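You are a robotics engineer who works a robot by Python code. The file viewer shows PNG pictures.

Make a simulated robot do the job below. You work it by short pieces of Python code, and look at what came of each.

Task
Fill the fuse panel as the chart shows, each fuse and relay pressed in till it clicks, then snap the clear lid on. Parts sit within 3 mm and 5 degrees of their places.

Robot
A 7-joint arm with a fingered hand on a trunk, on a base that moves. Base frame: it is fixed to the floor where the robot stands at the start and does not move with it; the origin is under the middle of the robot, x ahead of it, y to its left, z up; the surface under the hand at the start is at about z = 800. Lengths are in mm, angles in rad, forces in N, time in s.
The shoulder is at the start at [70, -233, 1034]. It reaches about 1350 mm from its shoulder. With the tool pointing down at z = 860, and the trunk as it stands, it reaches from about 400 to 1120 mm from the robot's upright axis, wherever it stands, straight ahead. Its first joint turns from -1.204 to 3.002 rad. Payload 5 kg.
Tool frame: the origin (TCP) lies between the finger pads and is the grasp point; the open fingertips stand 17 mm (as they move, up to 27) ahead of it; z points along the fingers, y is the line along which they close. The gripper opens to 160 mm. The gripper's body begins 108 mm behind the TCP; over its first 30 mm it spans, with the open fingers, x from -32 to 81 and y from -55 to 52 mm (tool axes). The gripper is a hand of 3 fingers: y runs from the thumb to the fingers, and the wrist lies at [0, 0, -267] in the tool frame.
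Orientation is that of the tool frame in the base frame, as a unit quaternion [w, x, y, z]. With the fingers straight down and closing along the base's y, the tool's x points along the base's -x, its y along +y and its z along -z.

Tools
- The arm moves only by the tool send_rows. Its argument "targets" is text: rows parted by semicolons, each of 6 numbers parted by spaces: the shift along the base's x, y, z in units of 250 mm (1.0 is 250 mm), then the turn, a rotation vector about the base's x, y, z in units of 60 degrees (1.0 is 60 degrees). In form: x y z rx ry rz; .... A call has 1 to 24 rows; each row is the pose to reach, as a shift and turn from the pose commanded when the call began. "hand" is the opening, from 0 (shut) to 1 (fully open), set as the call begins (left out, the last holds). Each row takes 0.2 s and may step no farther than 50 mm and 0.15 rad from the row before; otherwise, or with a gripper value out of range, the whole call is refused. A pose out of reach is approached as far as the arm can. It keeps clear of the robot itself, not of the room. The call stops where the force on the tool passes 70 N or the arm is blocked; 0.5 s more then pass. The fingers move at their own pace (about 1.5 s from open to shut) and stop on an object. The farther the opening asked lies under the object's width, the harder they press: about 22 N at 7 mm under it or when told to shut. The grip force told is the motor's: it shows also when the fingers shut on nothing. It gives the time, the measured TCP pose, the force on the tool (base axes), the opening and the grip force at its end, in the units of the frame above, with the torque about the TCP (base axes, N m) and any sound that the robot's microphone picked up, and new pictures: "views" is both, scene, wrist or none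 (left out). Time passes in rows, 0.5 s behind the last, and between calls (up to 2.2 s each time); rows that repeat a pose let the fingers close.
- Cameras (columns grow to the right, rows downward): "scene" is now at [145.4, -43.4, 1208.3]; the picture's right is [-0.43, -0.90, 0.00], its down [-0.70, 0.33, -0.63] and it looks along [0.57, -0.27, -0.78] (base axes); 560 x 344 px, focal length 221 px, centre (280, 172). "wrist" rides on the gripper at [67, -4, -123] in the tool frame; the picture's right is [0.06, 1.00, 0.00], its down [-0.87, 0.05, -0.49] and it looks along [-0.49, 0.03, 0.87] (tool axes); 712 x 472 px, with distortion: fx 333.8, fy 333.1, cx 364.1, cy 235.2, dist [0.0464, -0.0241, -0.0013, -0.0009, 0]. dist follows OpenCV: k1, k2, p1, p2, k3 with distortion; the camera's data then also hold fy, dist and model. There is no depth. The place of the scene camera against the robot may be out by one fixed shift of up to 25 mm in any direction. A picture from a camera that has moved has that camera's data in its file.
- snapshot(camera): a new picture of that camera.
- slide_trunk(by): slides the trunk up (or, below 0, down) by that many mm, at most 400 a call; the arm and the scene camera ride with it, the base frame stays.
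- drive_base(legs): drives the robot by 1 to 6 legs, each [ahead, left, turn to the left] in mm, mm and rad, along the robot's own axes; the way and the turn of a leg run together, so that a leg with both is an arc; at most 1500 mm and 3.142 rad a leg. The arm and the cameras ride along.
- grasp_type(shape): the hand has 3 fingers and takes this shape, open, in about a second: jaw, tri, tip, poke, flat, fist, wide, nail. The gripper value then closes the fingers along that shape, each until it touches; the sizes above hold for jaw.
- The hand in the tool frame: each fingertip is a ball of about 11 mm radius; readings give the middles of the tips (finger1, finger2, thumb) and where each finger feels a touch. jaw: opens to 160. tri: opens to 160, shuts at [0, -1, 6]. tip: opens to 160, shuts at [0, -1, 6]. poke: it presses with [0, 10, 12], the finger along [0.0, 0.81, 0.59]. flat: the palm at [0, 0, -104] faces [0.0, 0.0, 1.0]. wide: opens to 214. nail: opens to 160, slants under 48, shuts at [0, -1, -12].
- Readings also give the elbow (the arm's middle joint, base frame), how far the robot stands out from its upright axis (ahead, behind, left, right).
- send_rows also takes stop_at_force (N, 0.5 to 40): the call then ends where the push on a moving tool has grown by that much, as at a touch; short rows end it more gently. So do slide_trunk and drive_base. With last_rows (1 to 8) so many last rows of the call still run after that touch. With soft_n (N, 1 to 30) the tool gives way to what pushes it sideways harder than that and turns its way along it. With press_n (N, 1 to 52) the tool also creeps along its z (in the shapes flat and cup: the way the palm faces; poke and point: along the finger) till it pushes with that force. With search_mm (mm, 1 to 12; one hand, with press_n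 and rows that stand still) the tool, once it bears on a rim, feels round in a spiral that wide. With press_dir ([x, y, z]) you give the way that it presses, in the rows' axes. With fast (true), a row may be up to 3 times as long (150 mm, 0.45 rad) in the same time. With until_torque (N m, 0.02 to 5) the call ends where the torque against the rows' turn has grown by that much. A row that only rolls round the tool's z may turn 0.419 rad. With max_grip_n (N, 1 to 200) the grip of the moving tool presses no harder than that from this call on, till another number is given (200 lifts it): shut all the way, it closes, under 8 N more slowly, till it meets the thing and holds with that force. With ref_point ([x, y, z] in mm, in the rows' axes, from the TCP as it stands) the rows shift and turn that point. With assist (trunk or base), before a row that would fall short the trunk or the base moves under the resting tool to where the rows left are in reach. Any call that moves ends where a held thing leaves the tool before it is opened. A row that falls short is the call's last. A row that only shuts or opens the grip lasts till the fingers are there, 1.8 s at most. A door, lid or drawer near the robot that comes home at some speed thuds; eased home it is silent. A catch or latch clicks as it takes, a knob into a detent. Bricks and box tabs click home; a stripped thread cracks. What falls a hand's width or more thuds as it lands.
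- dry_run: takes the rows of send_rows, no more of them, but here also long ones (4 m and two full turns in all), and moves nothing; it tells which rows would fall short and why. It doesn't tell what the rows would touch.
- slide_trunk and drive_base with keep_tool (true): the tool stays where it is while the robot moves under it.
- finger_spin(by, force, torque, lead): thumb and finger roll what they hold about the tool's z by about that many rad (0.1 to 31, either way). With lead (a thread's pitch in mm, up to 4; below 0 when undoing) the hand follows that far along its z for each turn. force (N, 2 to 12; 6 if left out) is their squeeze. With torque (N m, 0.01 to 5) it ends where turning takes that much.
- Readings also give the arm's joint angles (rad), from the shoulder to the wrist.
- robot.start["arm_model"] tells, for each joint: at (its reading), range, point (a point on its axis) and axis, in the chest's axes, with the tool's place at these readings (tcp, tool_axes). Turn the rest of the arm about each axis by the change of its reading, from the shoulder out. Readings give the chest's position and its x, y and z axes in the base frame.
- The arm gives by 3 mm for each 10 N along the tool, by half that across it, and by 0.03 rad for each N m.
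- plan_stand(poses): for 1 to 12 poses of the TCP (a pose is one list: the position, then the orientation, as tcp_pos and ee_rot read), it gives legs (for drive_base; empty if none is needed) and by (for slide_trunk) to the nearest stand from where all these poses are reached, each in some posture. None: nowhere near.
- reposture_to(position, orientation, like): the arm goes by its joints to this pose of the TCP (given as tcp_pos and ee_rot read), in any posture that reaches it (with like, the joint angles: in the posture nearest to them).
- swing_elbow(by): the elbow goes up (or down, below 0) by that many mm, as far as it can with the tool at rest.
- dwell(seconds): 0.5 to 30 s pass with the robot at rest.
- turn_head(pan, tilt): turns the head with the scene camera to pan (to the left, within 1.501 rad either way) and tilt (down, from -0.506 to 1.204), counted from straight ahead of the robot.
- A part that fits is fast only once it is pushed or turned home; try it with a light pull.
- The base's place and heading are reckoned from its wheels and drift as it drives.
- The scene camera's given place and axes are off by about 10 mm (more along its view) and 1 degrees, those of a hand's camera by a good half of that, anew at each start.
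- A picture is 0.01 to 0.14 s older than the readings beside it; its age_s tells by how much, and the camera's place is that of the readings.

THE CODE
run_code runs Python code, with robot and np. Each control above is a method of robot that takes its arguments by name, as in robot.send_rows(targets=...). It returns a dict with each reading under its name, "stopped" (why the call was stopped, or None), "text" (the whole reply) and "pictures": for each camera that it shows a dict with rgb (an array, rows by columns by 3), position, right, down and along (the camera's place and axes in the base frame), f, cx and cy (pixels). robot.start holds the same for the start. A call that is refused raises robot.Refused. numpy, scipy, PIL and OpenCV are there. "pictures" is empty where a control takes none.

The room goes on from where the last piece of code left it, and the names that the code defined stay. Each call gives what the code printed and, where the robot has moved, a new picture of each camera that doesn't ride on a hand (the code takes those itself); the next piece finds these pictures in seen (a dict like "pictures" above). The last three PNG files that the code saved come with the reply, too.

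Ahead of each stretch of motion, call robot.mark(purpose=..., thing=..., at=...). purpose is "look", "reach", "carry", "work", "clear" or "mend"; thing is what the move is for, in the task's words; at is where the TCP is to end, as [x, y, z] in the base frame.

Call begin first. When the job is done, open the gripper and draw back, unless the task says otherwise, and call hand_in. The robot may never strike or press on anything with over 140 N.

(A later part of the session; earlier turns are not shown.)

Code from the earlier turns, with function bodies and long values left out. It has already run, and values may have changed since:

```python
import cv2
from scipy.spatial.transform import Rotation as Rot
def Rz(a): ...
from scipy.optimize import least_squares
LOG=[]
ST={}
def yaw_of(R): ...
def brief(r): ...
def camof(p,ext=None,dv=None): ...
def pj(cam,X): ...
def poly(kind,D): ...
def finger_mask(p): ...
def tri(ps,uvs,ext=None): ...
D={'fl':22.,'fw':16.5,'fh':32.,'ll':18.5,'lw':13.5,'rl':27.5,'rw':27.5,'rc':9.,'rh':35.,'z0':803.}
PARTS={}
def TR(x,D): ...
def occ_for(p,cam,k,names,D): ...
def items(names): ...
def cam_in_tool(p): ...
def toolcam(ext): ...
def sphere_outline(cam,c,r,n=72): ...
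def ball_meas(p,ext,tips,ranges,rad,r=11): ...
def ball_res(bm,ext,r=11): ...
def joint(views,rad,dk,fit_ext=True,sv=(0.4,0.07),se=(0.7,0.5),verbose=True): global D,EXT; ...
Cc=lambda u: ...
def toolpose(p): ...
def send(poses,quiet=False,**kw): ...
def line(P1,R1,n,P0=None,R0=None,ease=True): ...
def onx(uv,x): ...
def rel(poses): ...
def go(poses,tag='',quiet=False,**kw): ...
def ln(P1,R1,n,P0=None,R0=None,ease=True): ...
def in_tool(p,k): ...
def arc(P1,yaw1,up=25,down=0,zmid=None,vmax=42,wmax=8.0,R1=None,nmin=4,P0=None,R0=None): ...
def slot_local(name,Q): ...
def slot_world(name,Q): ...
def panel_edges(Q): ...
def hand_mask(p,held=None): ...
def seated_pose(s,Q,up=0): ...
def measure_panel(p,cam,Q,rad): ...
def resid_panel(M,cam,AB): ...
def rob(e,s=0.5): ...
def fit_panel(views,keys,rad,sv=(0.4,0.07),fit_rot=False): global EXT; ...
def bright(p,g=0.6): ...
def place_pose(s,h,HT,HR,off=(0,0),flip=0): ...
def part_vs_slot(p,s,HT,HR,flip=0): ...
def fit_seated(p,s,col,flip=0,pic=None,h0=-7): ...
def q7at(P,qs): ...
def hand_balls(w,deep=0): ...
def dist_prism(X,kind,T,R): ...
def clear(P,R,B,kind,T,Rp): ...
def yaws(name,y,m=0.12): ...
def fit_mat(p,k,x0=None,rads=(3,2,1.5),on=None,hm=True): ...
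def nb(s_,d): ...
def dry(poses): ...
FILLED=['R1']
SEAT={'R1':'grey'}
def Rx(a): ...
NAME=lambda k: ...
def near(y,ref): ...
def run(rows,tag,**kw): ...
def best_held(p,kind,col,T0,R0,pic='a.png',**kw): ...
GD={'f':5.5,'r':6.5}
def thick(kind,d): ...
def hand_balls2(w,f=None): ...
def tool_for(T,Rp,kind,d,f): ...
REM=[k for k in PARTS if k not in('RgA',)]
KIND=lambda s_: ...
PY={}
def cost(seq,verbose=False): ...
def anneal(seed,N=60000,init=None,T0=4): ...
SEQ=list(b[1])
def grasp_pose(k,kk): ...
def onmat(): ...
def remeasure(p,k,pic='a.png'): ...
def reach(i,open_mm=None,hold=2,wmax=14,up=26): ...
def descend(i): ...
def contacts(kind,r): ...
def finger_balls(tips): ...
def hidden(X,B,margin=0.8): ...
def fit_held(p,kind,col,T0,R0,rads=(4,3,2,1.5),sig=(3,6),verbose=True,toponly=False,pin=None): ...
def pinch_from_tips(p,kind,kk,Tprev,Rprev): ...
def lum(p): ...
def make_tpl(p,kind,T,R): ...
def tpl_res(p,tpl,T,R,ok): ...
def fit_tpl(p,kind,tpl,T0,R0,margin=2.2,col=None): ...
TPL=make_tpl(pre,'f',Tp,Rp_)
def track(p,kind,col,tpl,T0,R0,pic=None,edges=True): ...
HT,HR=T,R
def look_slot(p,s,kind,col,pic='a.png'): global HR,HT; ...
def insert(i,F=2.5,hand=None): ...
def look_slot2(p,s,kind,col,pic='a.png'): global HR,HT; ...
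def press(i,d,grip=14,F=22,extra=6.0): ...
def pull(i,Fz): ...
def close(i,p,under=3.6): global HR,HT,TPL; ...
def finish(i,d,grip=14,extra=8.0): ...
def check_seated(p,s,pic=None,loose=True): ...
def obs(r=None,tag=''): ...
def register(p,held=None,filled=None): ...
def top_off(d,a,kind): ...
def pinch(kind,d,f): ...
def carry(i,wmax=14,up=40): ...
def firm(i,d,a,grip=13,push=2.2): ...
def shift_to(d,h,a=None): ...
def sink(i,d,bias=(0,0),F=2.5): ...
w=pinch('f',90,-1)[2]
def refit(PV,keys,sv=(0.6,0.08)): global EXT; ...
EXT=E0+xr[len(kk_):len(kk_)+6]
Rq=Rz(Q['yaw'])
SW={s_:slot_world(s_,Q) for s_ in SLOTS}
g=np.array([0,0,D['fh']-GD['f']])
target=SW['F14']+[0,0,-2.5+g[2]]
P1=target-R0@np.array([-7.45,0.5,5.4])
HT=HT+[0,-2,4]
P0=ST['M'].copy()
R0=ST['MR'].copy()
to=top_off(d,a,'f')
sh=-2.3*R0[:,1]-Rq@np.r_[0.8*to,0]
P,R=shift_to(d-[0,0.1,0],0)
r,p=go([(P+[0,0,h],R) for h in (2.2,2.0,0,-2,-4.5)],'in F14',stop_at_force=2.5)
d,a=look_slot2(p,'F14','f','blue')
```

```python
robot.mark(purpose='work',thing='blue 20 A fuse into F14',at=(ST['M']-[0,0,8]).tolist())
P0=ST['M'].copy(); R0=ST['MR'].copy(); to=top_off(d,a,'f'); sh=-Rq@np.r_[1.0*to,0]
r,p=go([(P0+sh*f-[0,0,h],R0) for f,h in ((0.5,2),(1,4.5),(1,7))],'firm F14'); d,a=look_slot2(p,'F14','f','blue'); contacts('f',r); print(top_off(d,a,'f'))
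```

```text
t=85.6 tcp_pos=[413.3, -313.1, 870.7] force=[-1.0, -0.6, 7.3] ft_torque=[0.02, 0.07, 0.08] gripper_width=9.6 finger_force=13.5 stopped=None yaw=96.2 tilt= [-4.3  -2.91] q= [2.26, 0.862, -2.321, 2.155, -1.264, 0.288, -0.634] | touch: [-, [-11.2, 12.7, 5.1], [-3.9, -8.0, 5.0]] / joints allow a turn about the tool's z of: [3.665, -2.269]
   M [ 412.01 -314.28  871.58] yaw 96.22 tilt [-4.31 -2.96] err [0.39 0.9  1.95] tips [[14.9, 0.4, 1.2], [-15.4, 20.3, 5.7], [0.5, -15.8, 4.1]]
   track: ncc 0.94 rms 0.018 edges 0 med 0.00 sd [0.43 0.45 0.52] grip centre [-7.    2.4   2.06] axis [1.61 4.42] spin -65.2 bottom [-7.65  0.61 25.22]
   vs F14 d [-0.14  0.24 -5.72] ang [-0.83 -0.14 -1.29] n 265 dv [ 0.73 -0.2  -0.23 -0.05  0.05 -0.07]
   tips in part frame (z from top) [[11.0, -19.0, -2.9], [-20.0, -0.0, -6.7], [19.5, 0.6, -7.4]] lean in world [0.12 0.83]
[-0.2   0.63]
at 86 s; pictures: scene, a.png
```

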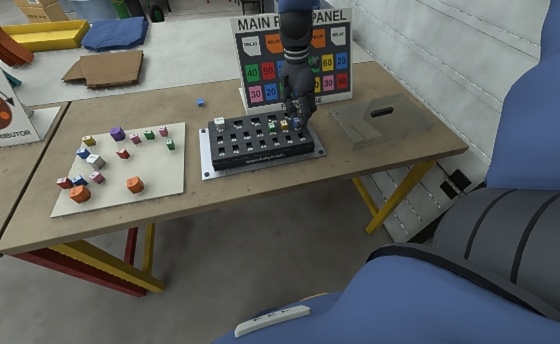

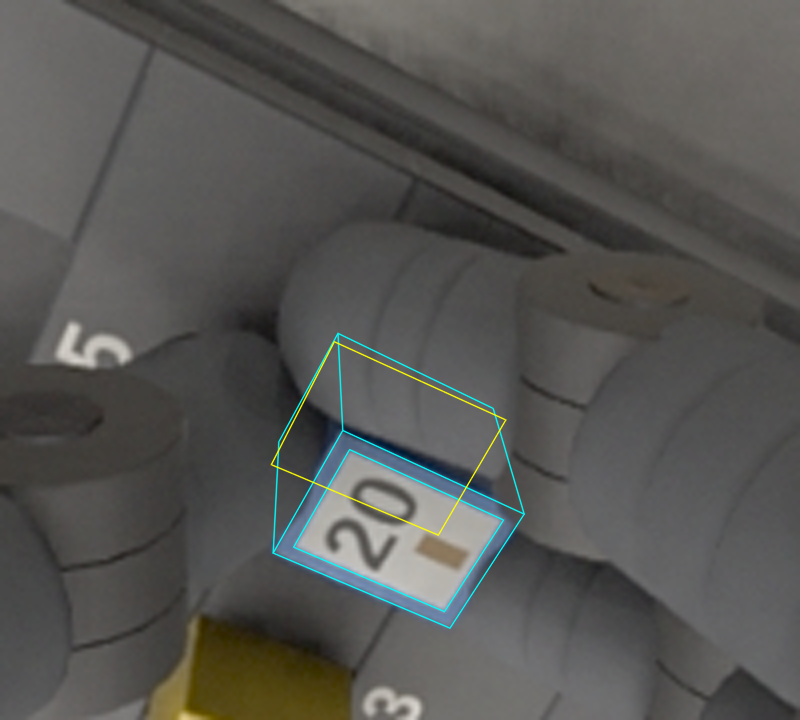

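```python
P0=ST['M'].copy(); R0=ST['MR'].copy(); to=top_off(d,a,'f'); sh=-Rq@np.r_[0.8*to,0]+[-0.2,-0.3,0]
r,p=go([(P0+sh-[0,0,h],R0) for h in (3.5,7,10)],'press F14',stop_at_force=20); d,a=look_slot2(p,'F14','f','blue'); contacts('f',r); print(top_off(d,a,'f'))
```

```text
t=86.7 tcp_pos=[413.7, -314.9, 867.1] force=[1.2, 1.7, 23.8] ft_torque=[0.21, -0.08, -0.06] gripper_width=11.2 finger_force=13.1 stopped=None yaw=96.1 tilt= [-3.83 -2.72] q= [2.251, 0.867, -2.32, 2.15, -1.258, 0.278, -0.637] | touch: [-, [-12.9, 15.0, 7.3], [-5.2, -10.9, 10.5]] / joints allow a turn about the tool's z of: [3.665, -2.269]
   M [ 414.   -315.1   868.03] yaw 96.20 tilt [-3.87 -2.61] err [2.98 0.34 6.23] tips [[14.9, 0.4, 1.2], [-14.3, 22.5, 6.3], [-0.1, -14.6, 3.1]]
   track: ncc 0.96 rms 0.020 edges 0 med 0.00 sd [0.43 0.47 0.54] grip centre [-6.97  4.92 -0.05] axis [2.58 4.27] spin -65.0 bottom [-8.01  3.18 23.1 ]
   vs F14 d [-0.04  0.53 -7.11] ang [ 0.38  0.07 -1.5 ] n 249 dv [ 0.08  0.54  0.17  0.03  0.08 -0.04]
   tips in part frame (z from top) [[13.2, -18.0, -4.8], [-19.3, -1.2, -9.5], [20.4, 1.7, -8.5]] lean in world [-0.05 -0.38]
[-0.01  0.35]
at 87 s; pictures: scene, a.png
```

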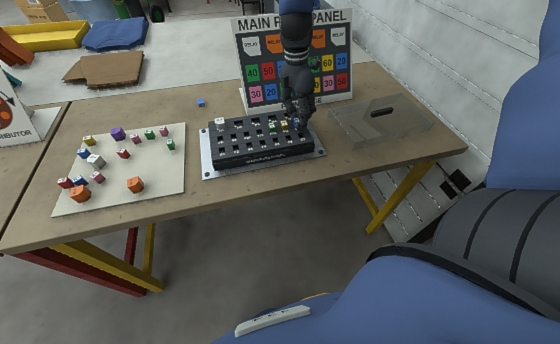

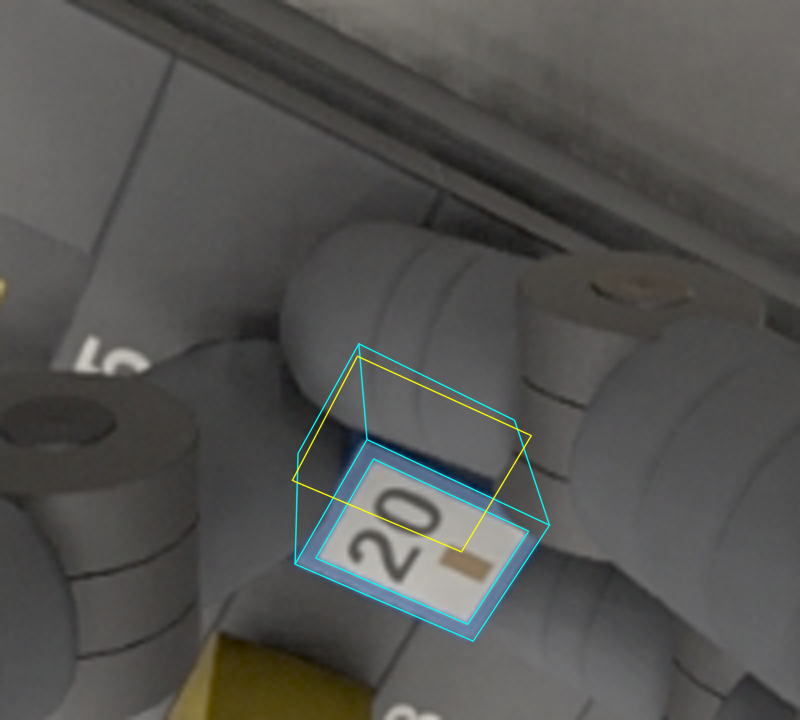

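```python
robot.mark(purpose='mend',thing='blue 20 A fuse in F14 (pinch it higher)',at=(ST['M']+[0,0,7]).tolist())
P0=ST['M'].copy(); R0=ST['MR'].copy(); sh=-1.2*Rq[:,0]
r,p=go([(P0+[0,0,5],R0),(P0+[0,0,9]+sh,R0),(P0+[0,0,13]+2*sh,R0),(P0+[0,0,18]+2*sh,R0)],'loosen F14',hand=(w+7)/160); HT=HT+[0,-3,3]; d,a=look_slot2(p,'F14','f','blue'); contacts('f',r); print(top_off(d,a,'f'))
```

```text
t=87.9 tcp_pos=[410.1, -315.1, 877.3] force=[0.4, -0.7, 0.5] ft_torque=[-0.01, -0.01, 0.04] gripper_width=24.2 finger_force=0.2 stopped=None yaw=96.1 tilt= [-4.13 -3.06] q= [2.269, 0.871, -2.311, 2.162, -1.278, 0.295, -0.632] | joints allow a turn about the tool's z of: [3.665, -2.269]
   M [ 409.46 -315.49  878.08] yaw 96.20 tilt [-4.23 -2.83] err [-1.9  -1.54 -8.04] tips [[15.3, 20.1, 5.5], [-15.1, 23.2, 7.1], [0.1, -24.2, 5.0]]
   track: ncc 0.87 rms 0.023 edges 0 med 0.00 sd [0.29 0.36 0.45] grip centre [-7.49 -0.11 10.13] axis [3.26 5.96] spin -65.5 bottom [-8.81 -2.53 33.2 ]
   vs F14 d [-0.26  0.48 -7.63] ang [ 1.37 -0.93 -1.01] n 274 dv [ 0.53  0.22  0.07  0.03  0.06 -0.02]
   tips in part frame (z from top) [[-8.6, -28.5, 3.8], [-24.1, -2.3, 0.8], [25.4, 3.4, -1.2]] lean in world [-1.3  -1.02]
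[-0.71 -0.17]
at 88 s; pictures: scene, a.png
```

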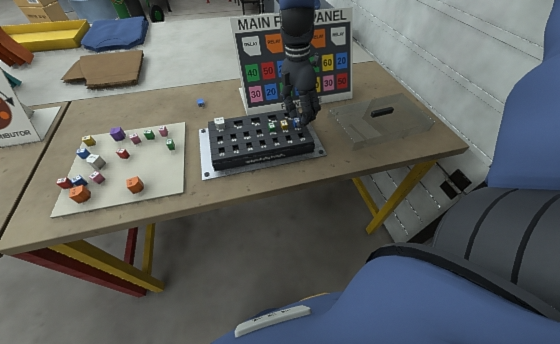

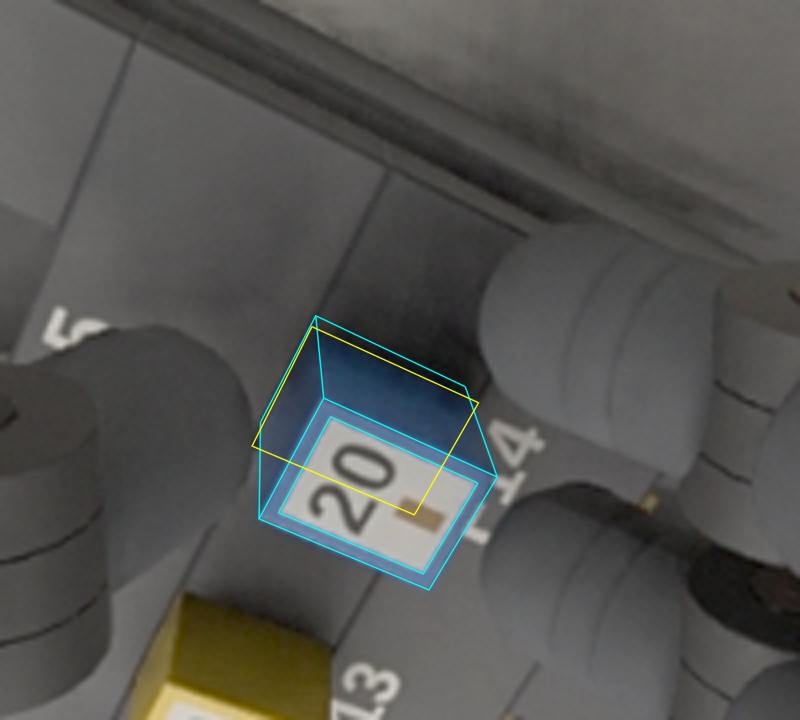

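```python
P0=ST['M'].copy(); R0=ST['MR'].copy(); P1=P0-[0,0,4.3]; sh=-2.6*R0[:,1]; sh[2]=0
r,p=go([(P1,R0)]*3+[(P1+sh*f,R0) for f in (0.3,0.7,1)],'regrip F14',hand=0.0,max_grip_n=20); HT=HT+[0,2.5,-4]; d,a=look_slot2(p,'F14','f','blue'); contacts('f',r); print(top_off(d,a,'f'))
```

```text
t=89.6 tcp_pos=[413.0, -315.1, 873.0] force=[-1.4, 0.5, -0.2] ft_torque=[0.04, 0.0, 0.05] gripper_width=10.3 finger_force=8.4 stopped=None yaw=96.1 tilt= [-4.13 -3.06] q= [2.257, 0.867, -2.311, 2.155, -1.274, 0.288, -0.634] | touch: [-, [-12.7, 12.4, 5.9], [-4.2, -7.4, 5.2]] / joints allow a turn about the tool's z of: [3.665, -2.269]
   M [ 411.85 -315.5   873.41] yaw 96.28 tilt [-4.34 -2.83] err [ 0.52 -0.32 -0.43] tips [[15.4, 4.6, 3.9], [-14.8, 21.7, 5.6], [-0.6, -15.9, 3.8]]
   track: ncc 0.95 rms 0.024 edges 0 med 0.00 sd [0.43 0.5  0.53] grip centre [-6.83  3.22  5.09] axis [2.7  6.17] spin -65.2 bottom [-7.93  0.72 28.17]
   vs F14 d [-0.05  0.22 -7.53] ang [ 0.93 -1.26 -1.15] n 266 dv [-0.08  0.48  0.77  0.03  0.04 -0.  ]
   tips in part frame (z from top) [[8.1, -20.6, -1.8], [-20.1, -0.4, -3.1], [20.0, 2.3, -4.7]] lean in world [-1.48 -0.51]
[-0.65 -0.22]
at 90 s; pictures: scene, a.png
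```

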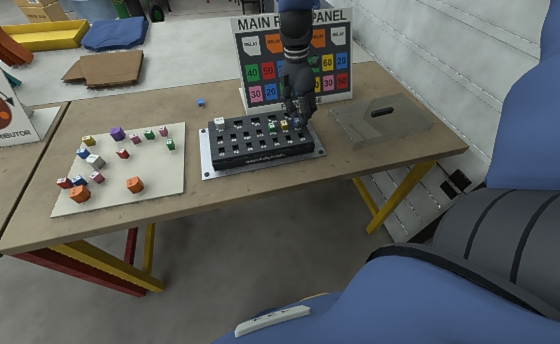

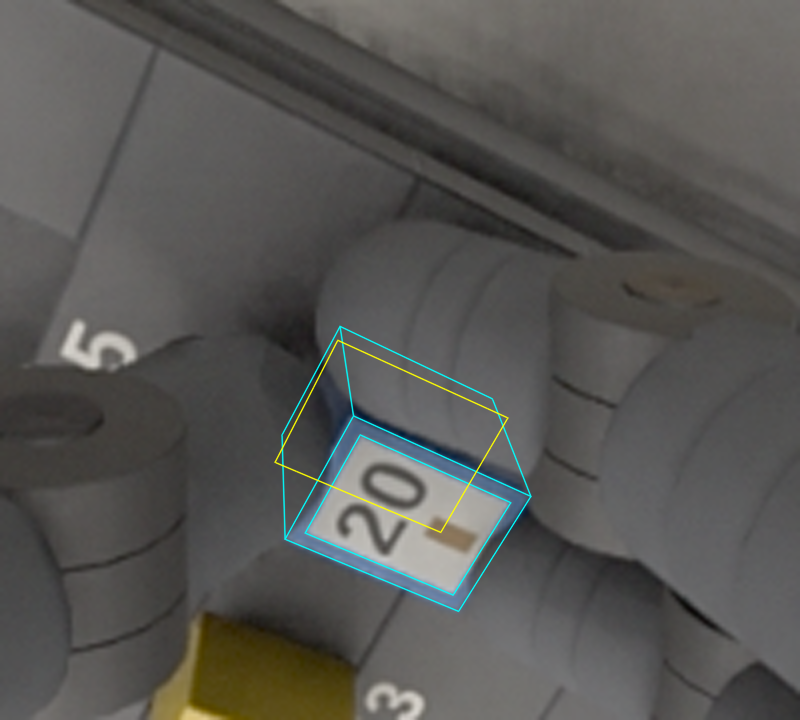

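```python
robot.mark(purpose='work',thing='blue 20 A fuse into F14',at=(ST['M']-[0,0,3]).tolist())
P0=ST['M'].copy(); R0=ST['MR'].copy(); sh=Rq@[0.5,0,0]
r,p=go([(P0+sh,R0)]*3+[(P0+sh-[0,0,h],R0) for h in (3.5,7,10)],'press F14',stop_at_force=24); d,a=look_slot2(p,'F14','f','blue'); contacts('f',r); print(top_off(d,a,'f'))
```

```text
t=91.3 tcp_pos=[413.8, -314.3, 868.0] force=[-1.8, 1.2, 12.7] ft_torque=[0.12, 0.01, -0.02] gripper_width=10.5 finger_force=20.3 stopped=None yaw=96.2 tilt= [-4.15 -2.74] q= [2.255, 0.862, -2.325, 2.152, -1.257, 0.283, -0.634] | touch: [-, [-13.2, 14.4, 6.4], [-3.6, -9.4, 6.3]] / joints allow a turn about the tool's z of: [3.665, -2.269] / heard: snap
   M [ 412.53 -314.16  868.35] yaw 96.19 tilt [-4.14 -2.76] err [0.37 0.78 5.44] tips [[14.7, -1.1, 0.7], [-14.8, 21.7, 5.6], [0.1, -13.7, 2.5]]
   track: ncc 0.89 rms 0.019 edges 0 med 0.00 sd [0.76 0.87 1.01] grip centre [-6.86  4.68  3.17] axis [1.33 5.41] spin -65.0 bottom [-7.4   2.49 26.3 ]
   vs F14 d [-0.26  0.4  -9.95] ang [-0.48 -1.29 -1.46] n 255 dv [-0.6   0.18 -0.1   0.01  0.06 -0.06]
   tips in part frame (z from top) [[14.5, -17.0, -1.8], [-18.9, -0.1, -5.2], [19.6, 1.4, -5.1]] lean in world [-1.08  0.86]
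[-0.88  0.64]
at 91 s; pictures: scene, a.png
```

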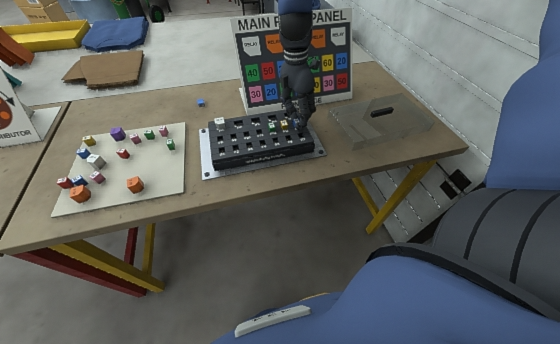

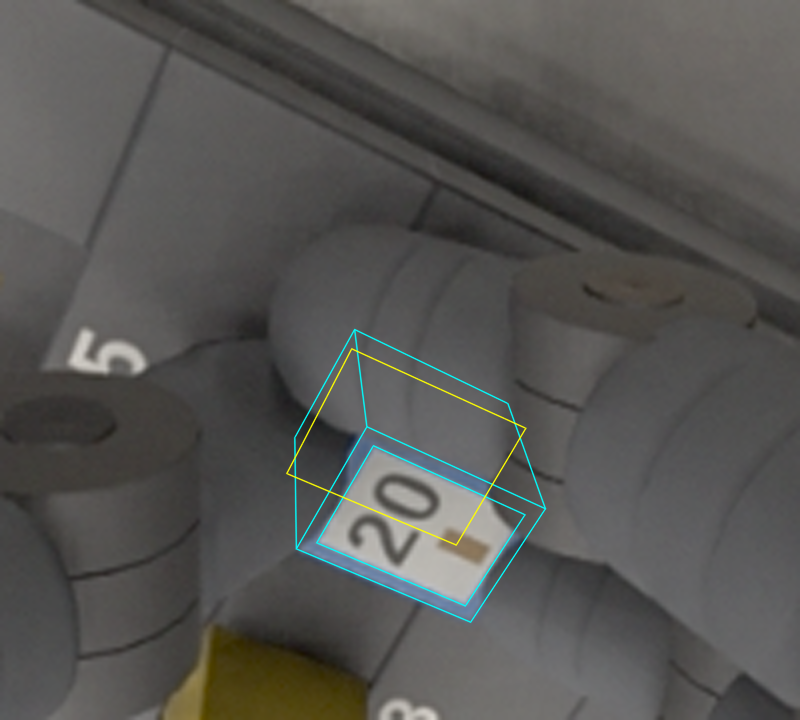

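```python
TPLS={'F14':TPL}
def pull(i,Fz):
    k,s_,kk=SEQ[i]; o=PARTS[k]; P0=ST['M'].copy(); R0=ST['MR'].copy(); h=Fz*0.43+4.0
    robot.mark(purpose='work',thing='%s in %s (light pull)'%(NAME(k),s_),at=(P0+[0,0,2]).tolist())
    r,p=go([(P0+[0,0,h*f],R0) for f in (0.6,1)],'pull '+s_); d,a=look_slot2(p,s_,o['kind'],o['col'],None)
    ok=d[2]<-8.2 and not r['stopped']
    if ok: FILLED.append(s_); SEAT[s_]=o['col']; TPLS[s_]=TPL
    print('SEATED' if ok else 'CHECK',s_,'lean',a,'top off',top_off(d,a,o['kind'])); return ok
assert pull(2,12.7)
r,p=reach(3,wmax=15)
r,p,e=descend(3)
r,p=close(3,p)
```

```text
t=92.2 tcp_pos=[412.9, -313.8, 870.5] force=[-1.3, 1.1, -0.3] ft_torque=[-0.03, -0.02, 0.01] gripper_width=8.8 finger_force=18.7 stopped=None yaw=96.1 tilt= [-4.3 -2.9] q= [2.26, 0.862, -2.321, 2.154, -1.264, 0.286, -0.632] | touch: [-, [-12.3, 14.6, 6.1], [-2.7, -5.7, 3.6]] / joints allow a turn about the tool's z of: [3.665, -2.269]
   M [ 412.98 -314.42  870.52] yaw 96.11 tilt [-4.26 -2.96] err [ 0.   -0.45 -7.43] tips [[14.7, -1.1, 0.7], [-14.6, 21.3, 6.9], [0.5, -15.1, 4.5]]
   track: ncc 0.79 rms 0.018 edges 0 med 0.00 sd [0.83 0.96 1.2 ] grip centre [-6.52  4.06  4.51] axis [2.71 6.06] spin -64.7 bottom [-7.62  1.6  27.59]
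   vs F14 d [ 0.26 -0.07 -9.21] ang [ 0.87 -1.25 -1.8 ] n 258 dv [ 0.28 -0.34 -0.18 -0.04  0.06 -0.09]
SEATED F14 lean [ 0.87 -1.25 -1.8 ] top off [-0.35 -0.49]
reach pC 15 rows, step 44 mm 0.24 rad
t=96.5 tcp_pos=[629.4, 51.7, 876.8] force=[-0.4, 0.3, -0.6] ft_torque=[0.0, -0.01, 0.01] gripper_width=28.3 finger_force=0.1 stopped=None yaw=-139.8 tilt= [ 1.36 -0.72] q= [2.133, 0.143, -2.238, 1.682, -0.951, 0.461, -2.449] | joints allow a turn about the tool's z of: [5.585, -0.698]
   M [628.35  50.98 876.92] yaw -139.62 tilt [ 1.37 -0.79] err [-2.2  -0.79  3.92] tips [[15.2, 24.9, 4.8], [-15.0, 24.7, 5.7], [0.6, -26.7, 4.5]]
   part pC was [636.54  56.41 151.33] now [636.25  58.07 150.53] n 142 med 0.12
t=97.7 tcp_pos=[632.3, 53.9, 837.1] force=[0.3, 0.3, 0.3] ft_torque=[0.01, 0.0, -0.02] gripper_width=28.3 finger_force=0.2 stopped=None yaw=-140.6 tilt= [ 2.09 -1.08] q= [2.084, 0.131, -2.251, 1.676, -0.935, 0.403, -2.426] | joints allow a turn about the tool's z of: [5.585, -0.698]
   M [631.64  53.26 837.52] yaw -140.58 tilt [ 2.   -1.19] err [ 1.45 -0.28 -1.18] tips [[15.2, 24.9, 4.8], [-15.0, 24.7, 5.7], [0.6, -26.7, 4.5]]
   part pC was [636.25  58.07 150.53] now [636.51  57.94 150.16] n 177 med 0.22
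   off in tool axes [0.8  0.83 2.51] yaw 0.1
   held: sd [0.19 0.05 0.4  0.22 0.24 0.27] n 175 med 0.09 grip centre [ 6.45 -0.64  3.44] axis [0.88 2.45] spin -110.7
   part off by [-1.05 -0.84 -1.96] turned [ 0.66 -0.21  0.15]
t=98.7 tcp_pos=[631.2, 53.5, 837.2] force=[0.5, -0.8, 0.2] ft_torque=[0.02, 0.03, -0.01] gripper_width=16.4 finger_force=7.8 stopped=None yaw=-140.6 tilt= [ 2.09 -1.08] q= [2.086, 0.133, -2.25, 1.679, -0.937, 0.403, -2.424] | mean force: [0.07, 0.0, 0.16] / touch: [[11.9, 11.9, 5.7], -, [3.8, -7.7, 4.6]] / joints allow a turn about the tool's z of: [5.585, -0.698]
   M [630.68  52.02 837.9 ] yaw -140.53 tilt [ 2.01 -1.16] err [ 0.45 -1.25 -1.53] tips [[15.6, 19.3, 6.4], [-15.4, 15.3, 4.6], [0.6, -18.3, 3.9]]
   track: ncc 0.92 rms 0.029 edges 64 med 0.11 sd [0.23 0.3  0.22] grip centre [7.47 1.74 3.7 ] axis [2.02 4.34] spin -113.7 bottom [ 6.66 -0.02 26.85]
   tips in part frame (z from top) [[-19.5, -0.4, -5.3], [-3.3, 26.4, -4.9], [21.0, -1.8, -6.2]] lean in world [ 2.31 -0.92]
at 99 s; pictures: scene, a.png
```

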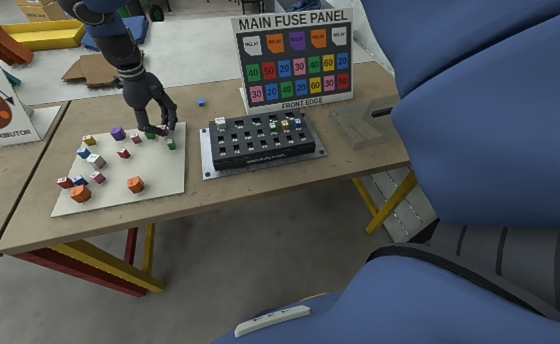

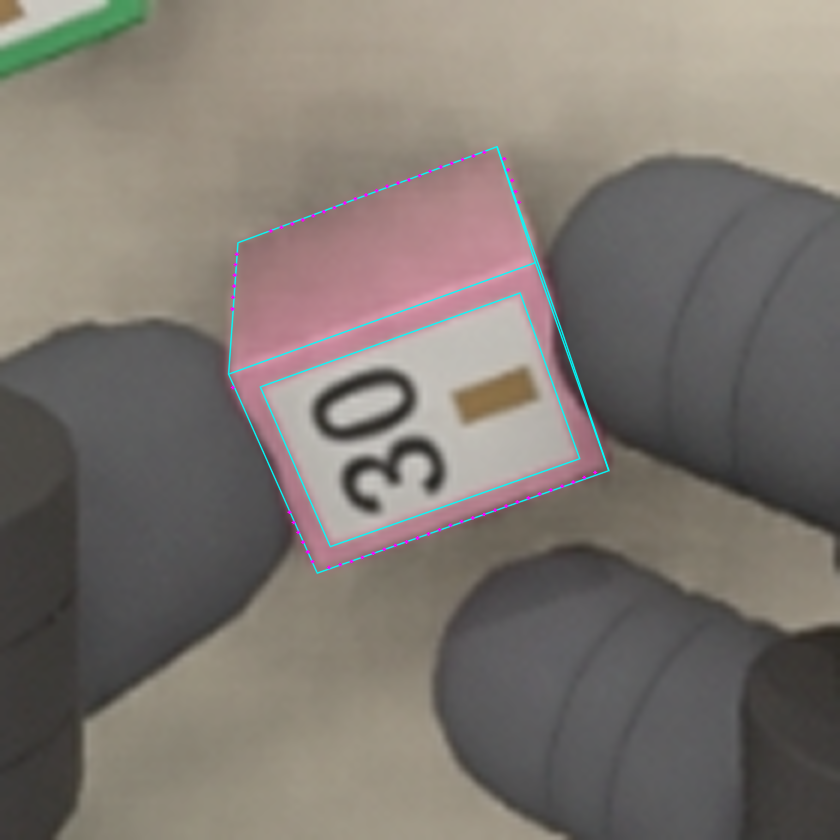

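```python
def pull(i,Fz):
    k,s_,kk=SEQ[i]; o=PARTS[k]; P0=ST['M'].copy(); R0=ST['MR'].copy(); h=Fz*0.25+7.4
    robot.mark(purpose='work',thing='%s in %s (light pull)'%(NAME(k),s_),at=(P0+[0,0,2]).tolist())
    r,p=go([(P0+[0,0,h*f],R0) for f in (0.6,1)],'pull '+s_); d,a=look_slot2(p,s_,o['kind'],o['col'],None)
    ok=d[2]<-8.0 and not r['stopped']
    if ok: FILLED.append(s_); SEAT[s_]=o['col']; TPLS[s_]=TPL
    print('SEATED' if ok else 'CHECK',s_,'lean',a,'top off',top_off(d,a,o['kind'])); return ok
def descend(i):
    k,s_,kk=SEQ[i]; G,R,y,w=grasp_pose(k,kk); G=G+[0,0,0.4]; h=ST['M'][2]-G[2]
    # keep the attitude the wrist has, save for the turn about the upright
    dy=(yaw_of(R)-yaw_of(ST['MR'])+180)%360-180; Rk=Rz(dy if abs(dy)>1.5 else 0)@ST['MR']
    t,Rn,_=pinch(PARTS[k]['kind'],*kk); gl=np.array([0,0,poly(PARTS[k]['kind'],D)[1]-GD[PARTS[k]['kind']]]); c=t+Rn@gl; G=G+R@c-Rk@c
    r,p=go([(G+[0,0,h*f],Rk) for f in (0.75,0.42,0.14,0.0)],'at '+k,hand=(w+12)/160); remeasure(p,k); return r,p
def close(i,p,under=3.6):
    global HT,HR,TPL
    k,s_,kk=SEQ[i]; o=PARTS[k]; kind=o['kind']; t,Rn,w=pinch(kind,*kk)
    Tp,Rp,_=fit_held(p,kind,o['col'],*in_tool(p,k),sig=(0.8,0.4),rads=(2.5,1.5)); TPL=make_tpl(p,kind,Tp,Rp)
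    g=np.array([0,0,poly(kind,D)[1]-GD[kind]]); e=(Tp+Rp@g)-(t+Rn@g); sp=np.degrees(Rot.from_matrix(Rp@Rn.T).as_rotvec()); print('   part off by',e,'turned',sp)
    M0,R0=ST['M'].copy(),ST['MR'].copy(); dR=np.eye(3)
    if abs(e[0])<1.5 and -1.3<e[1]<1.8 and -0.7<e[2]<0.7 and abs(sp[2])<4: rows=[(M0,R0)]*2; e=e*0
    else:
        dR=Rz(sp[2]) if abs(sp[2])>3 else np.eye(3); ex=np.array([0,0,-1.2 if e[2]<-0.7 else 0]); rows=[(M0+R0@(e+ex),R0@dR)]*3
    r,p=go(rows,'grip '+k,hand=(w-under)/160,max_grip_n=8)
    HT,HR=track(p,kind,o['col'],TPL,dR.T@(Tp-e),dR.T@Rp,'a.png'); contacts(kind,r)
    return r,p
def carry(i,wmax=14,up=40):
    k,s_,kk=SEQ[i]; o=PARTS[k]; kind=o['kind']; P,R=place_pose(s_,7.5,HT,HR)
    robot.mark(purpose='carry',thing='%s to %s'%(NAME(k),s_),at=(P-[0,0,17]).tolist())
    if k in REM: REM.remove(k)
    r,p=run(arc(P,PY[s_,kk][0],up=up,down=29,zmid=935,R1=R,wmax=wmax,vmax=46),'carry '+k,hand=0.0,max_grip_n=8)
    assert not r['stopped']
    d,a=look_slot(p,s_,kind,o['col']); contacts(kind,r); return r,p,d,a
r,p,d,a=carry(3,wmax=15)
```

```text
carry pC 16 rows, step 32 mm 0.25 rad
t=102.4 tcp_pos=[449.5, -188.3, 889.5] force=[-0.9, -0.7, -0.8] ft_torque=[-0.05, -0.03, 0.02] gripper_width=12.8 finger_force=8.2 stopped=None yaw=49.2 tilt= [-4.68  0.88] q= [2.142, 0.714, -2.119, 2.11, -1.241, 0.361, 0.356] | touch: [[12.4, 11.3, 5.9], -, [3.9, -8.0, 4.6]] / joints allow a turn about the tool's z of: [2.618, -3.316]
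   M [ 448.92 -188.87  889.61] yaw 49.27 tilt [-4.73  0.98] err [-0.64  0.97  3.46] tips [[15.6, 19.3, 6.4], [-14.9, 11.5, 3.4], [0.5, -16.7, 4.4]]
   track: ncc 0.92 rms 0.029 edges 30 med 0.13 sd [0.49 0.52 0.69] grip centre [7.7  1.95 3.95] axis [1.75 3.98] spin -113.9 bottom [ 6.99  0.34 27.12]
   vs F11 d [-1.48 -0.43 10.24] ang [-0.48  0.5   0.32] n 242 dv [-0.27 -0.83  0.1   0.05  0.01  0.01]
   tips in part frame (z from top) [[-19.2, -0.2, -5.2], [0.5, 24.5, -3.7], [19.9, -1.0, -6.2]] lean in world [0.62 0.31]
at 102 s; pictures: scene, a.png
```

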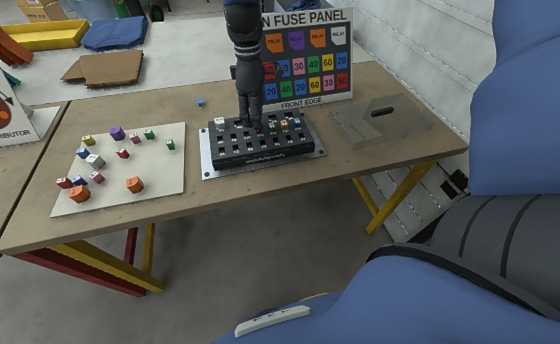

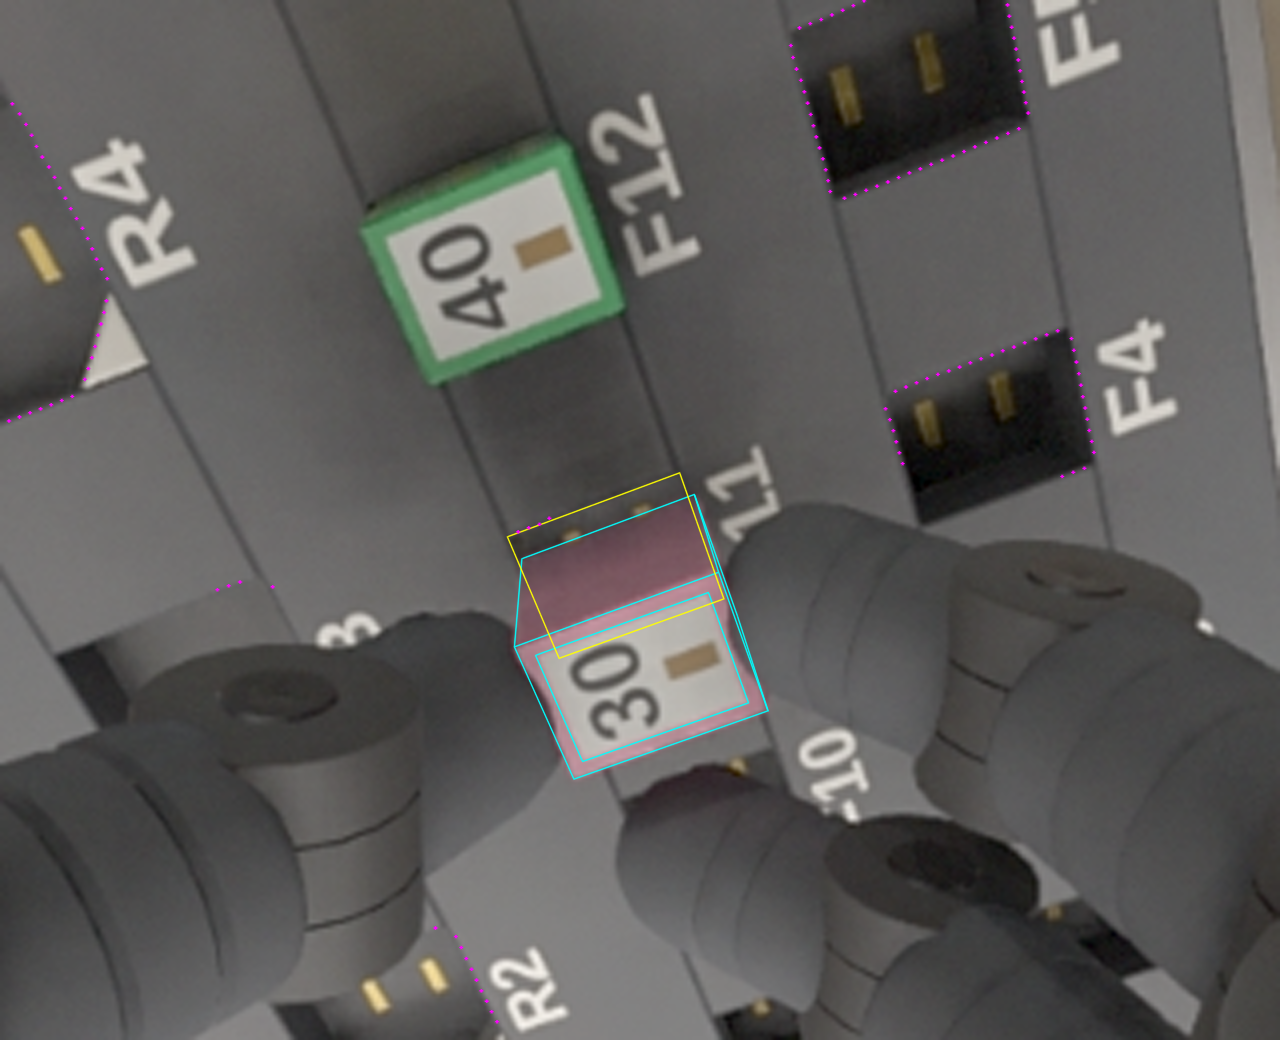

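```python
def tpl_from(tag,k,kk):
    q=[q for q in LOG if q['tag']==tag][0]; o=PARTS[k]; T,R,_=fit_held(q,o['kind'],o['col'],*in_tool(q,k),sig=(1.0,0.4),verbose=False); return make_tpl(q,o['kind'],T,R)
TPLS['F12']=tpl_from('at gA','gA',0); TPLS['F13']=tpl_from('at yA','yA',0); TPLS['R1']=tpl_from('at RgA','RgA',0)
def seated_views(s,views,verbose=True):
    "pose of a seated part from its top face in several registered pictures"
    kind=KIND(s); tpl=TPLS[s]; h=poly(kind,D)[1]; tc=toolcam(EXT); use=[]
    def pose(x):
        R=Rq@Rot.from_rotvec(np.radians(x[3:6])).as_matrix(); return SW[s]+Rq@x[:3]+[0,0,h-10]-R@[0,0,h],R
    def tool(p,T,R):
        C,Rc=camof(p,EXT,p.get('dv')); Rt=Rc@tc[1].T; Pt=C-Rt@tc[0]; return Rt.T@(T-Pt),Rt.T@R
    for p in views:
        T,R=tool(p,*pose(np.zeros(6))); W=tpl[0]@R.T+T; c=(W-tc[0])@tc[1]
        if c[:,2].min()<50: continue
        uv=pj(tc,W); ok=(uv[:,0]>8)&(uv[:,0]<703)&(uv[:,1]>8)&(uv[:,1]<463)&(np.abs(c[:,0]/c[:,2])<1.1)
        if ok.mean()<0.7: continue
        m=cv2.dilate(hand_mask(p,p.get('held')).astype(np.uint8),np.ones((7,7),np.uint8))>0; ok&=~m[np.clip(uv[:,1].astype(int),0,471),np.clip(uv[:,0].astype(int),0,711)]
        if ok.mean()>0.7: use.append((p,ok))
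    if not use: return None
    best=[]
    for dx in np.arange(-2.5,2.6,0.5):
        for dy in np.arange(-2.5,2.6,0.5):
            x=np.array([dx,dy,0,0,0,0]); best.append((sum(tpl_res(p,tpl,*tool(p,*pose(x)),ok).std() for p,ok in use[:3]),dx,dy))
    x=np.array([*min(best)[1:],0,0,0,0.])
    s_=least_squares(lambda x: np.concatenate([rob(tpl_res(p,tpl,*tool(p,*pose(x)),ok),0.05)*0.5 for p,ok in use]+[x/[3,3,1.5,5,5,5]]),x,x_scale=[0.1,0.1,0.3,0.5,0.5,0.3]); x=s_.x
    sd=np.sqrt(np.diag(np.linalg.inv(s_.jac.T@s_.jac))); rms=[tpl_res(p,tpl,*tool(p,*pose(x)),ok).std() for p,ok in use]
    if verbose: print('   %s: top offset'%s,x[:2],'depth %.1f'%(x[2]-10),'ang',x[3:],'lean %.1f'%np.hypot(x[3],x[4]),'sd',sd[2:5],'views',len(use),'rms',np.array(rms).max().round(3))
    return x
ph=p
r,p,d,a=sink(3,d); contacts('f',r); print(top_off(d,a,'f'))
for s_ in ('F12','F13','F14','R1'):
    seated_views(s_,[ph,p])
seated_views('F13',[q for q in LOG if q['tag'] in ('carry gA','in F12','carry bA','off rim F14')]);
seated_views('F12',[q for q in LOG if q['tag'] in ('carry bA','off rim F14')]+[ph,p]);
```

```text
t=103.8 tcp_pos=[450.2, -188.3, 876.1] force=[0.4, -0.5, -0.4] ft_torque=[-0.02, -0.02, 0.03] gripper_width=11.9 finger_force=8.0 stopped=stopped in row 4: the force on the tool changed by as much as was asked; the commanded pose now lies on the row's line, as far along as the tool got yaw=49.2 tilt= [-4.73  0.98] q= [2.121, 0.712, -2.121, 2.108, -1.234, 0.34, 0.356] | touch: [[11.9, 12.3, 5.7], -, [4.0, -8.9, 5.5]] / joints allow a turn about the tool's z of: [2.618, -3.316] / stopped in row 4: the force on the tool changed by as much as was asked; the commanded pose now lies on the row's line, as far along as the tool got
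   M [ 449.62 -189.43  876.74] yaw 49.37 tilt [-4.64  0.9 ] err [-0.53  0.22  2.91] tips [[14.9, 19.0, 5.9], [-15.3, 9.9, 3.8], [0.5, -16.7, 4.4]]
   track: ncc 0.98 rms 0.030 edges 0 med 0.00 sd [0.53 0.64 0.73] grip centre [7.71 1.31 4.12] axis [0.58 5.41] spin -113.8 bottom [ 7.48 -0.89 27.25]
   vs F11 d [ 0.21 -0.29 -1.97] ang [-2.13 -0.46  0.3 ] n 255 dv [ 0.34  0.57 -0.04 -0.    0.03  0.02]
   tips in part frame (z from top) [[-19.2, 0.6, -4.2], [1.5, 24.5, -3.3], [19.3, -0.6, -6.3]] lean in world [0.18 2.17]
[-0.01  0.73]
   F12: top offset [-0.7   0.62] depth -10.6 ang [-2.12 -1.59  0.04] lean 2.7 sd [0.23 0.98 1.23] views 2 rms 0.041
   R1: top offset [-1.2   1.46] depth -9.6 ang [-2.05 -3.09  0.18] lean 3.7 sd [0.47 0.26 0.49] views 2 rms 0.04
   F13: top offset [-0.18  0.95] depth -8.5 ang [-2.81 -0.28 -0.14] lean 2.8 sd [0.03 0.27 0.32] views 4 rms 0.044
   F12: top offset [-0.85  0.5 ] depth -9.2 ang [-1.97 -2.03  0.09] lean 2.8 sd [0.02 0.26 0.23] views 4 rms 0.055
at 104 s; pictures: scene, a.png
```

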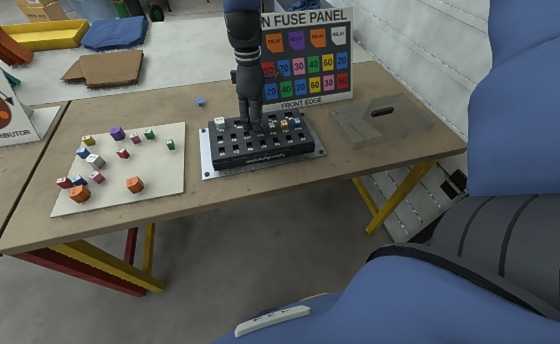

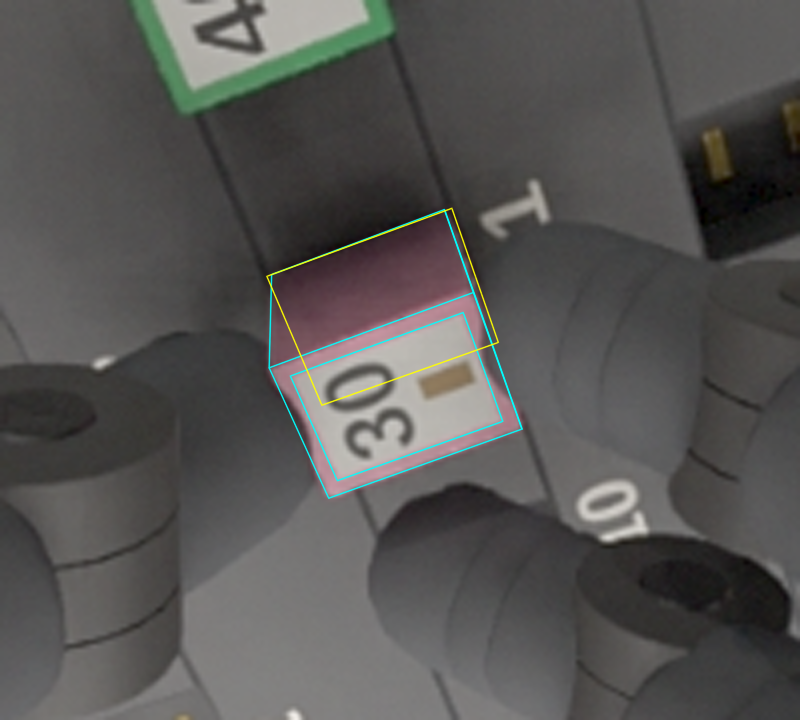

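```python
def firm(i,d,a,grip=20,push=1.9):
    k,s_,kk=SEQ[i]; o=PARTS[k]; P0=ST['M'].copy(); R0=ST['MR'].copy(); to=top_off(d,a,o['kind'])
    sh=-push*R0[:,1]-Rq@np.r_[0.9*to,0]+[-0.2,-0.3,0]; sh[2]=0; tot=max(d[2]+5.5,0)+2.8
    rows=[(P0+sh*0.3,R0),(P0+sh*0.6-[0,0,tot*0.2],R0),(P0+sh*0.9-[0,0,tot*0.6],R0),(P0+sh-[0,0,tot],R0)]
    r,p=go(rows,'firm '+s_,hand=0.0,max_grip_n=grip); d,a=look_slot2(p,s_,o['kind'],o['col']); contacts(o['kind'],r); print('   top off',top_off(d,a,o['kind']))
    return r,p,d,a
def home(i,d,a,r,Ft=17):
    k,s_,kk=SEQ[i]; o=PARTS[k]; P0=ST['M'].copy(); R0=ST['MR'].copy(); to=top_off(d,a,o['kind'])
    sh=-Rq@np.r_[1.0*to,0]+[-0.3,-0.4,0]; tot=d[2]+9.8+max(Ft-r['force'][2],3)*0.5
    r,p=go([(P0+sh*f-[0,0,tot*h],R0) for f,h in ((0.8,0.25),(1,0.65),(1,1))],'press '+s_,stop_at_force=22); d,a=look_slot2(p,s_,o['kind'],o['col']); contacts(o['kind'],r); print('   top off',top_off(d,a,o['kind']))
    return r,p,d,a
def snapped(r): return 'snap' in str(r.get('heard'))
r,p,d,a=firm(3,d,a)
r,p,d,a=home(3,d,a,r)
if snapped(r): pull(3,r['force'][2])
```

```text
t=104.9 tcp_pos=[451.5, -188.7, 872.2] force=[-1.3, -1.4, 7.9] ft_torque=[-0.07, 0.02, -0.02] gripper_width=9.9 finger_force=19.9 stopped=None yaw=49.3 tilt= [-4.74  0.72] q= [2.114, 0.712, -2.122, 2.103, -1.234, 0.337, 0.351] | touch: [[12.5, 14.5, 6.2], -, [4.0, -6.1, 5.0]] / joints allow a turn about the tool's z of: [2.618, -3.316]
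   M [ 451.07 -189.54  873.19] yaw 49.31 tilt [-4.85  0.91] err [0.41 1.43 2.45] tips [[14.4, 20.9, 6.9], [-16.1, 1.1, 0.5], [-0.2, -15.5, 3.6]]
   track: ncc 0.89 rms 0.030 edges 0 med 0.00 sd [0.52 0.6  0.71] grip centre [7.73 3.43 3.37] axis [1.22 6.51] spin -114.4 bottom [ 7.24  0.79 26.45]
   vs F11 d [ 0.21 -0.2  -4.99] ang [-2.03 -1.55  0.81] n 251 dv [-0.07 -0.55 -0.19 -0.02  0.01 -0.01]
   tips in part frame (z from top) [[-18.9, 1.2, -5.6], [12.2, 20.7, -2.1], [20.4, -0.5, -6.7]] lean in world [-0.9   2.39]
   top off [-0.53  0.77]
t=106.0 tcp_pos=[453.0, -191.5, 868.6] force=[0.2, -2.0, 18.7] ft_torque=[-0.08, -0.01, -0.06] gripper_width=10.7 finger_force=19.9 stopped=None yaw=49.2 tilt= [-4.69  0.88] q= [2.105, 0.714, -2.124, 2.1, -1.232, 0.326, 0.347] | touch: [[11.4, 16.0, 5.9], -, [-0.6, -9.4, 9.4]] / joints allow a turn about the tool's z of: [2.618, -3.316]
   M [ 452.28 -192.    868.32] yaw 49.34 tilt [-4.6   0.94] err [ 1.53 -0.72  4.56] tips [[15.5, 22.6, 6.5], [-16.1, 1.1, 0.5], [-0.3, -13.4, 2.6]]
   track: ncc 0.92 rms 0.029 edges 0 med 0.00 sd [0.49 0.57 0.68] grip centre [7.7  5.33 2.87] axis [2.3 6.5] spin -114.6 bottom [ 6.77  2.69 25.94]
   vs F11 d [ 0.33 -0.23 -8.65] ang [-0.97 -2.16  0.98] n 255 dv [ 0.52  0.31 -0.43  0.02  0.02  0.06]
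   tips in part frame (z from top) [[-19.3, 0.1, -5.5], [13.9, 19.9, -3.3], [20.2, -0.5, -6.4]] lean in world [-1.79  1.55]
   top off [-0.7   0.24]
at 106 s; pictures: scene, a.png
```

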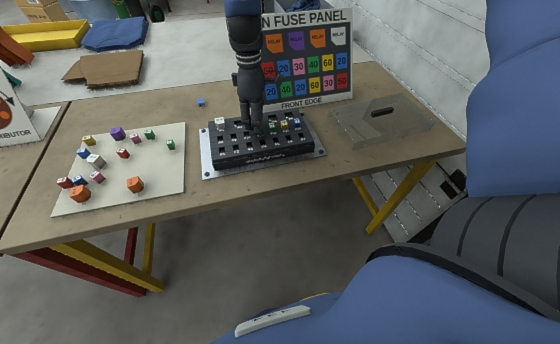

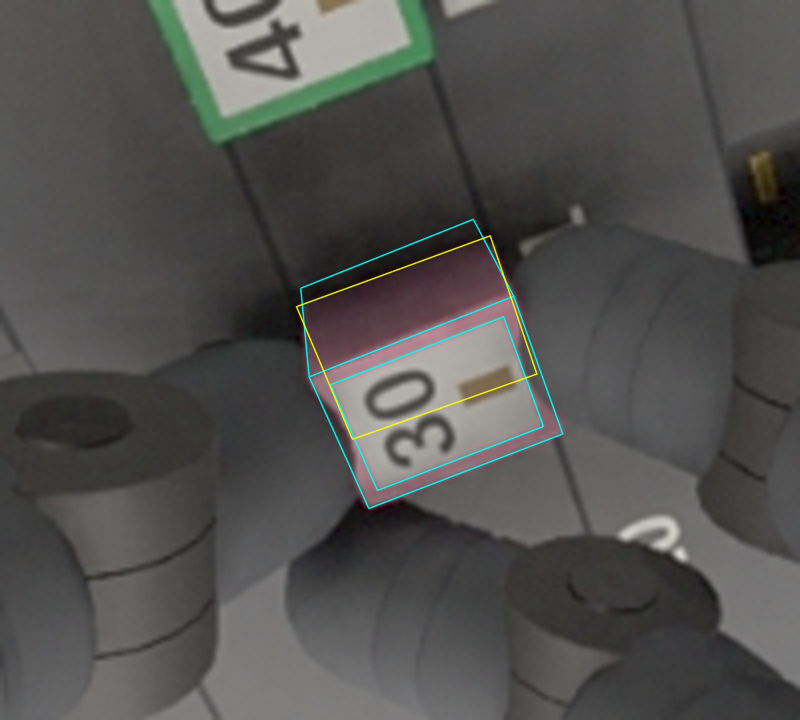

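```python
def more(i,d,a,h=4.0):
    k,s_,kk=SEQ[i]; o=PARTS[k]; P0=ST['M'].copy(); R0=ST['MR'].copy(); sh=-Rq@np.r_[0.6*top_off(d,a,o['kind']),0]
    r,p=go([(P0+sh-[0,0,h*f],R0) for f in (0.5,1)],'press more '+s_); d,a=look_slot2(p,s_,o['kind'],o['col']); contacts(o['kind'],r); return r,p,d,a
r,p,d,a=more(3,d,a)
if snapped(r): pull(3,r['force'][2]+4)
```

```text
t=106.7 tcp_pos=[453.6, -191.1, 867.8] force=[-0.4, -2.1, 26.7] ft_torque=[-0.08, -0.07, -0.02] gripper_width=11.2 finger_force=20.4 stopped=None yaw=49.3 tilt= [-4.33  0.66] q= [2.103, 0.716, -2.124, 2.098, -1.23, 0.321, 0.346] | touch: [[11.9, 17.2, 7.2], -, [-2.9, -8.7, 10.9]] / joints allow a turn about the tool's z of: [2.618, -3.316]
   M [ 453.09 -191.89  867.41] yaw 49.19 tilt [-4.38  0.81] err [0.86 0.01 2.55] tips [[15.6, 22.5, 7.8], [-14.8, 1.4, 1.0], [0.0, -11.8, 3.0]]
   track: ncc 0.93 rms 0.033 edges 0 med 0.00 sd [0.47 0.55 0.65] grip centre [7.89 6.47 1.79] axis [1.69 6.48] spin -114.6 bottom [ 7.2   3.84 24.87]
   vs F11 d [ 0.24 -0.63 -8.45] ang [-1.57 -2.17  0.97] n 255 dv [ 0.01 -0.37 -0.76 -0.01  0.05 -0.03]
   tips in part frame (z from top) [[-18.4, -0.2, -8.1], [14.1, 18.5, -4.7], [19.6, -0.4, -7.7]] lean in world [-1.63  2.12]
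at 107 s; pictures: scene, a.png
```

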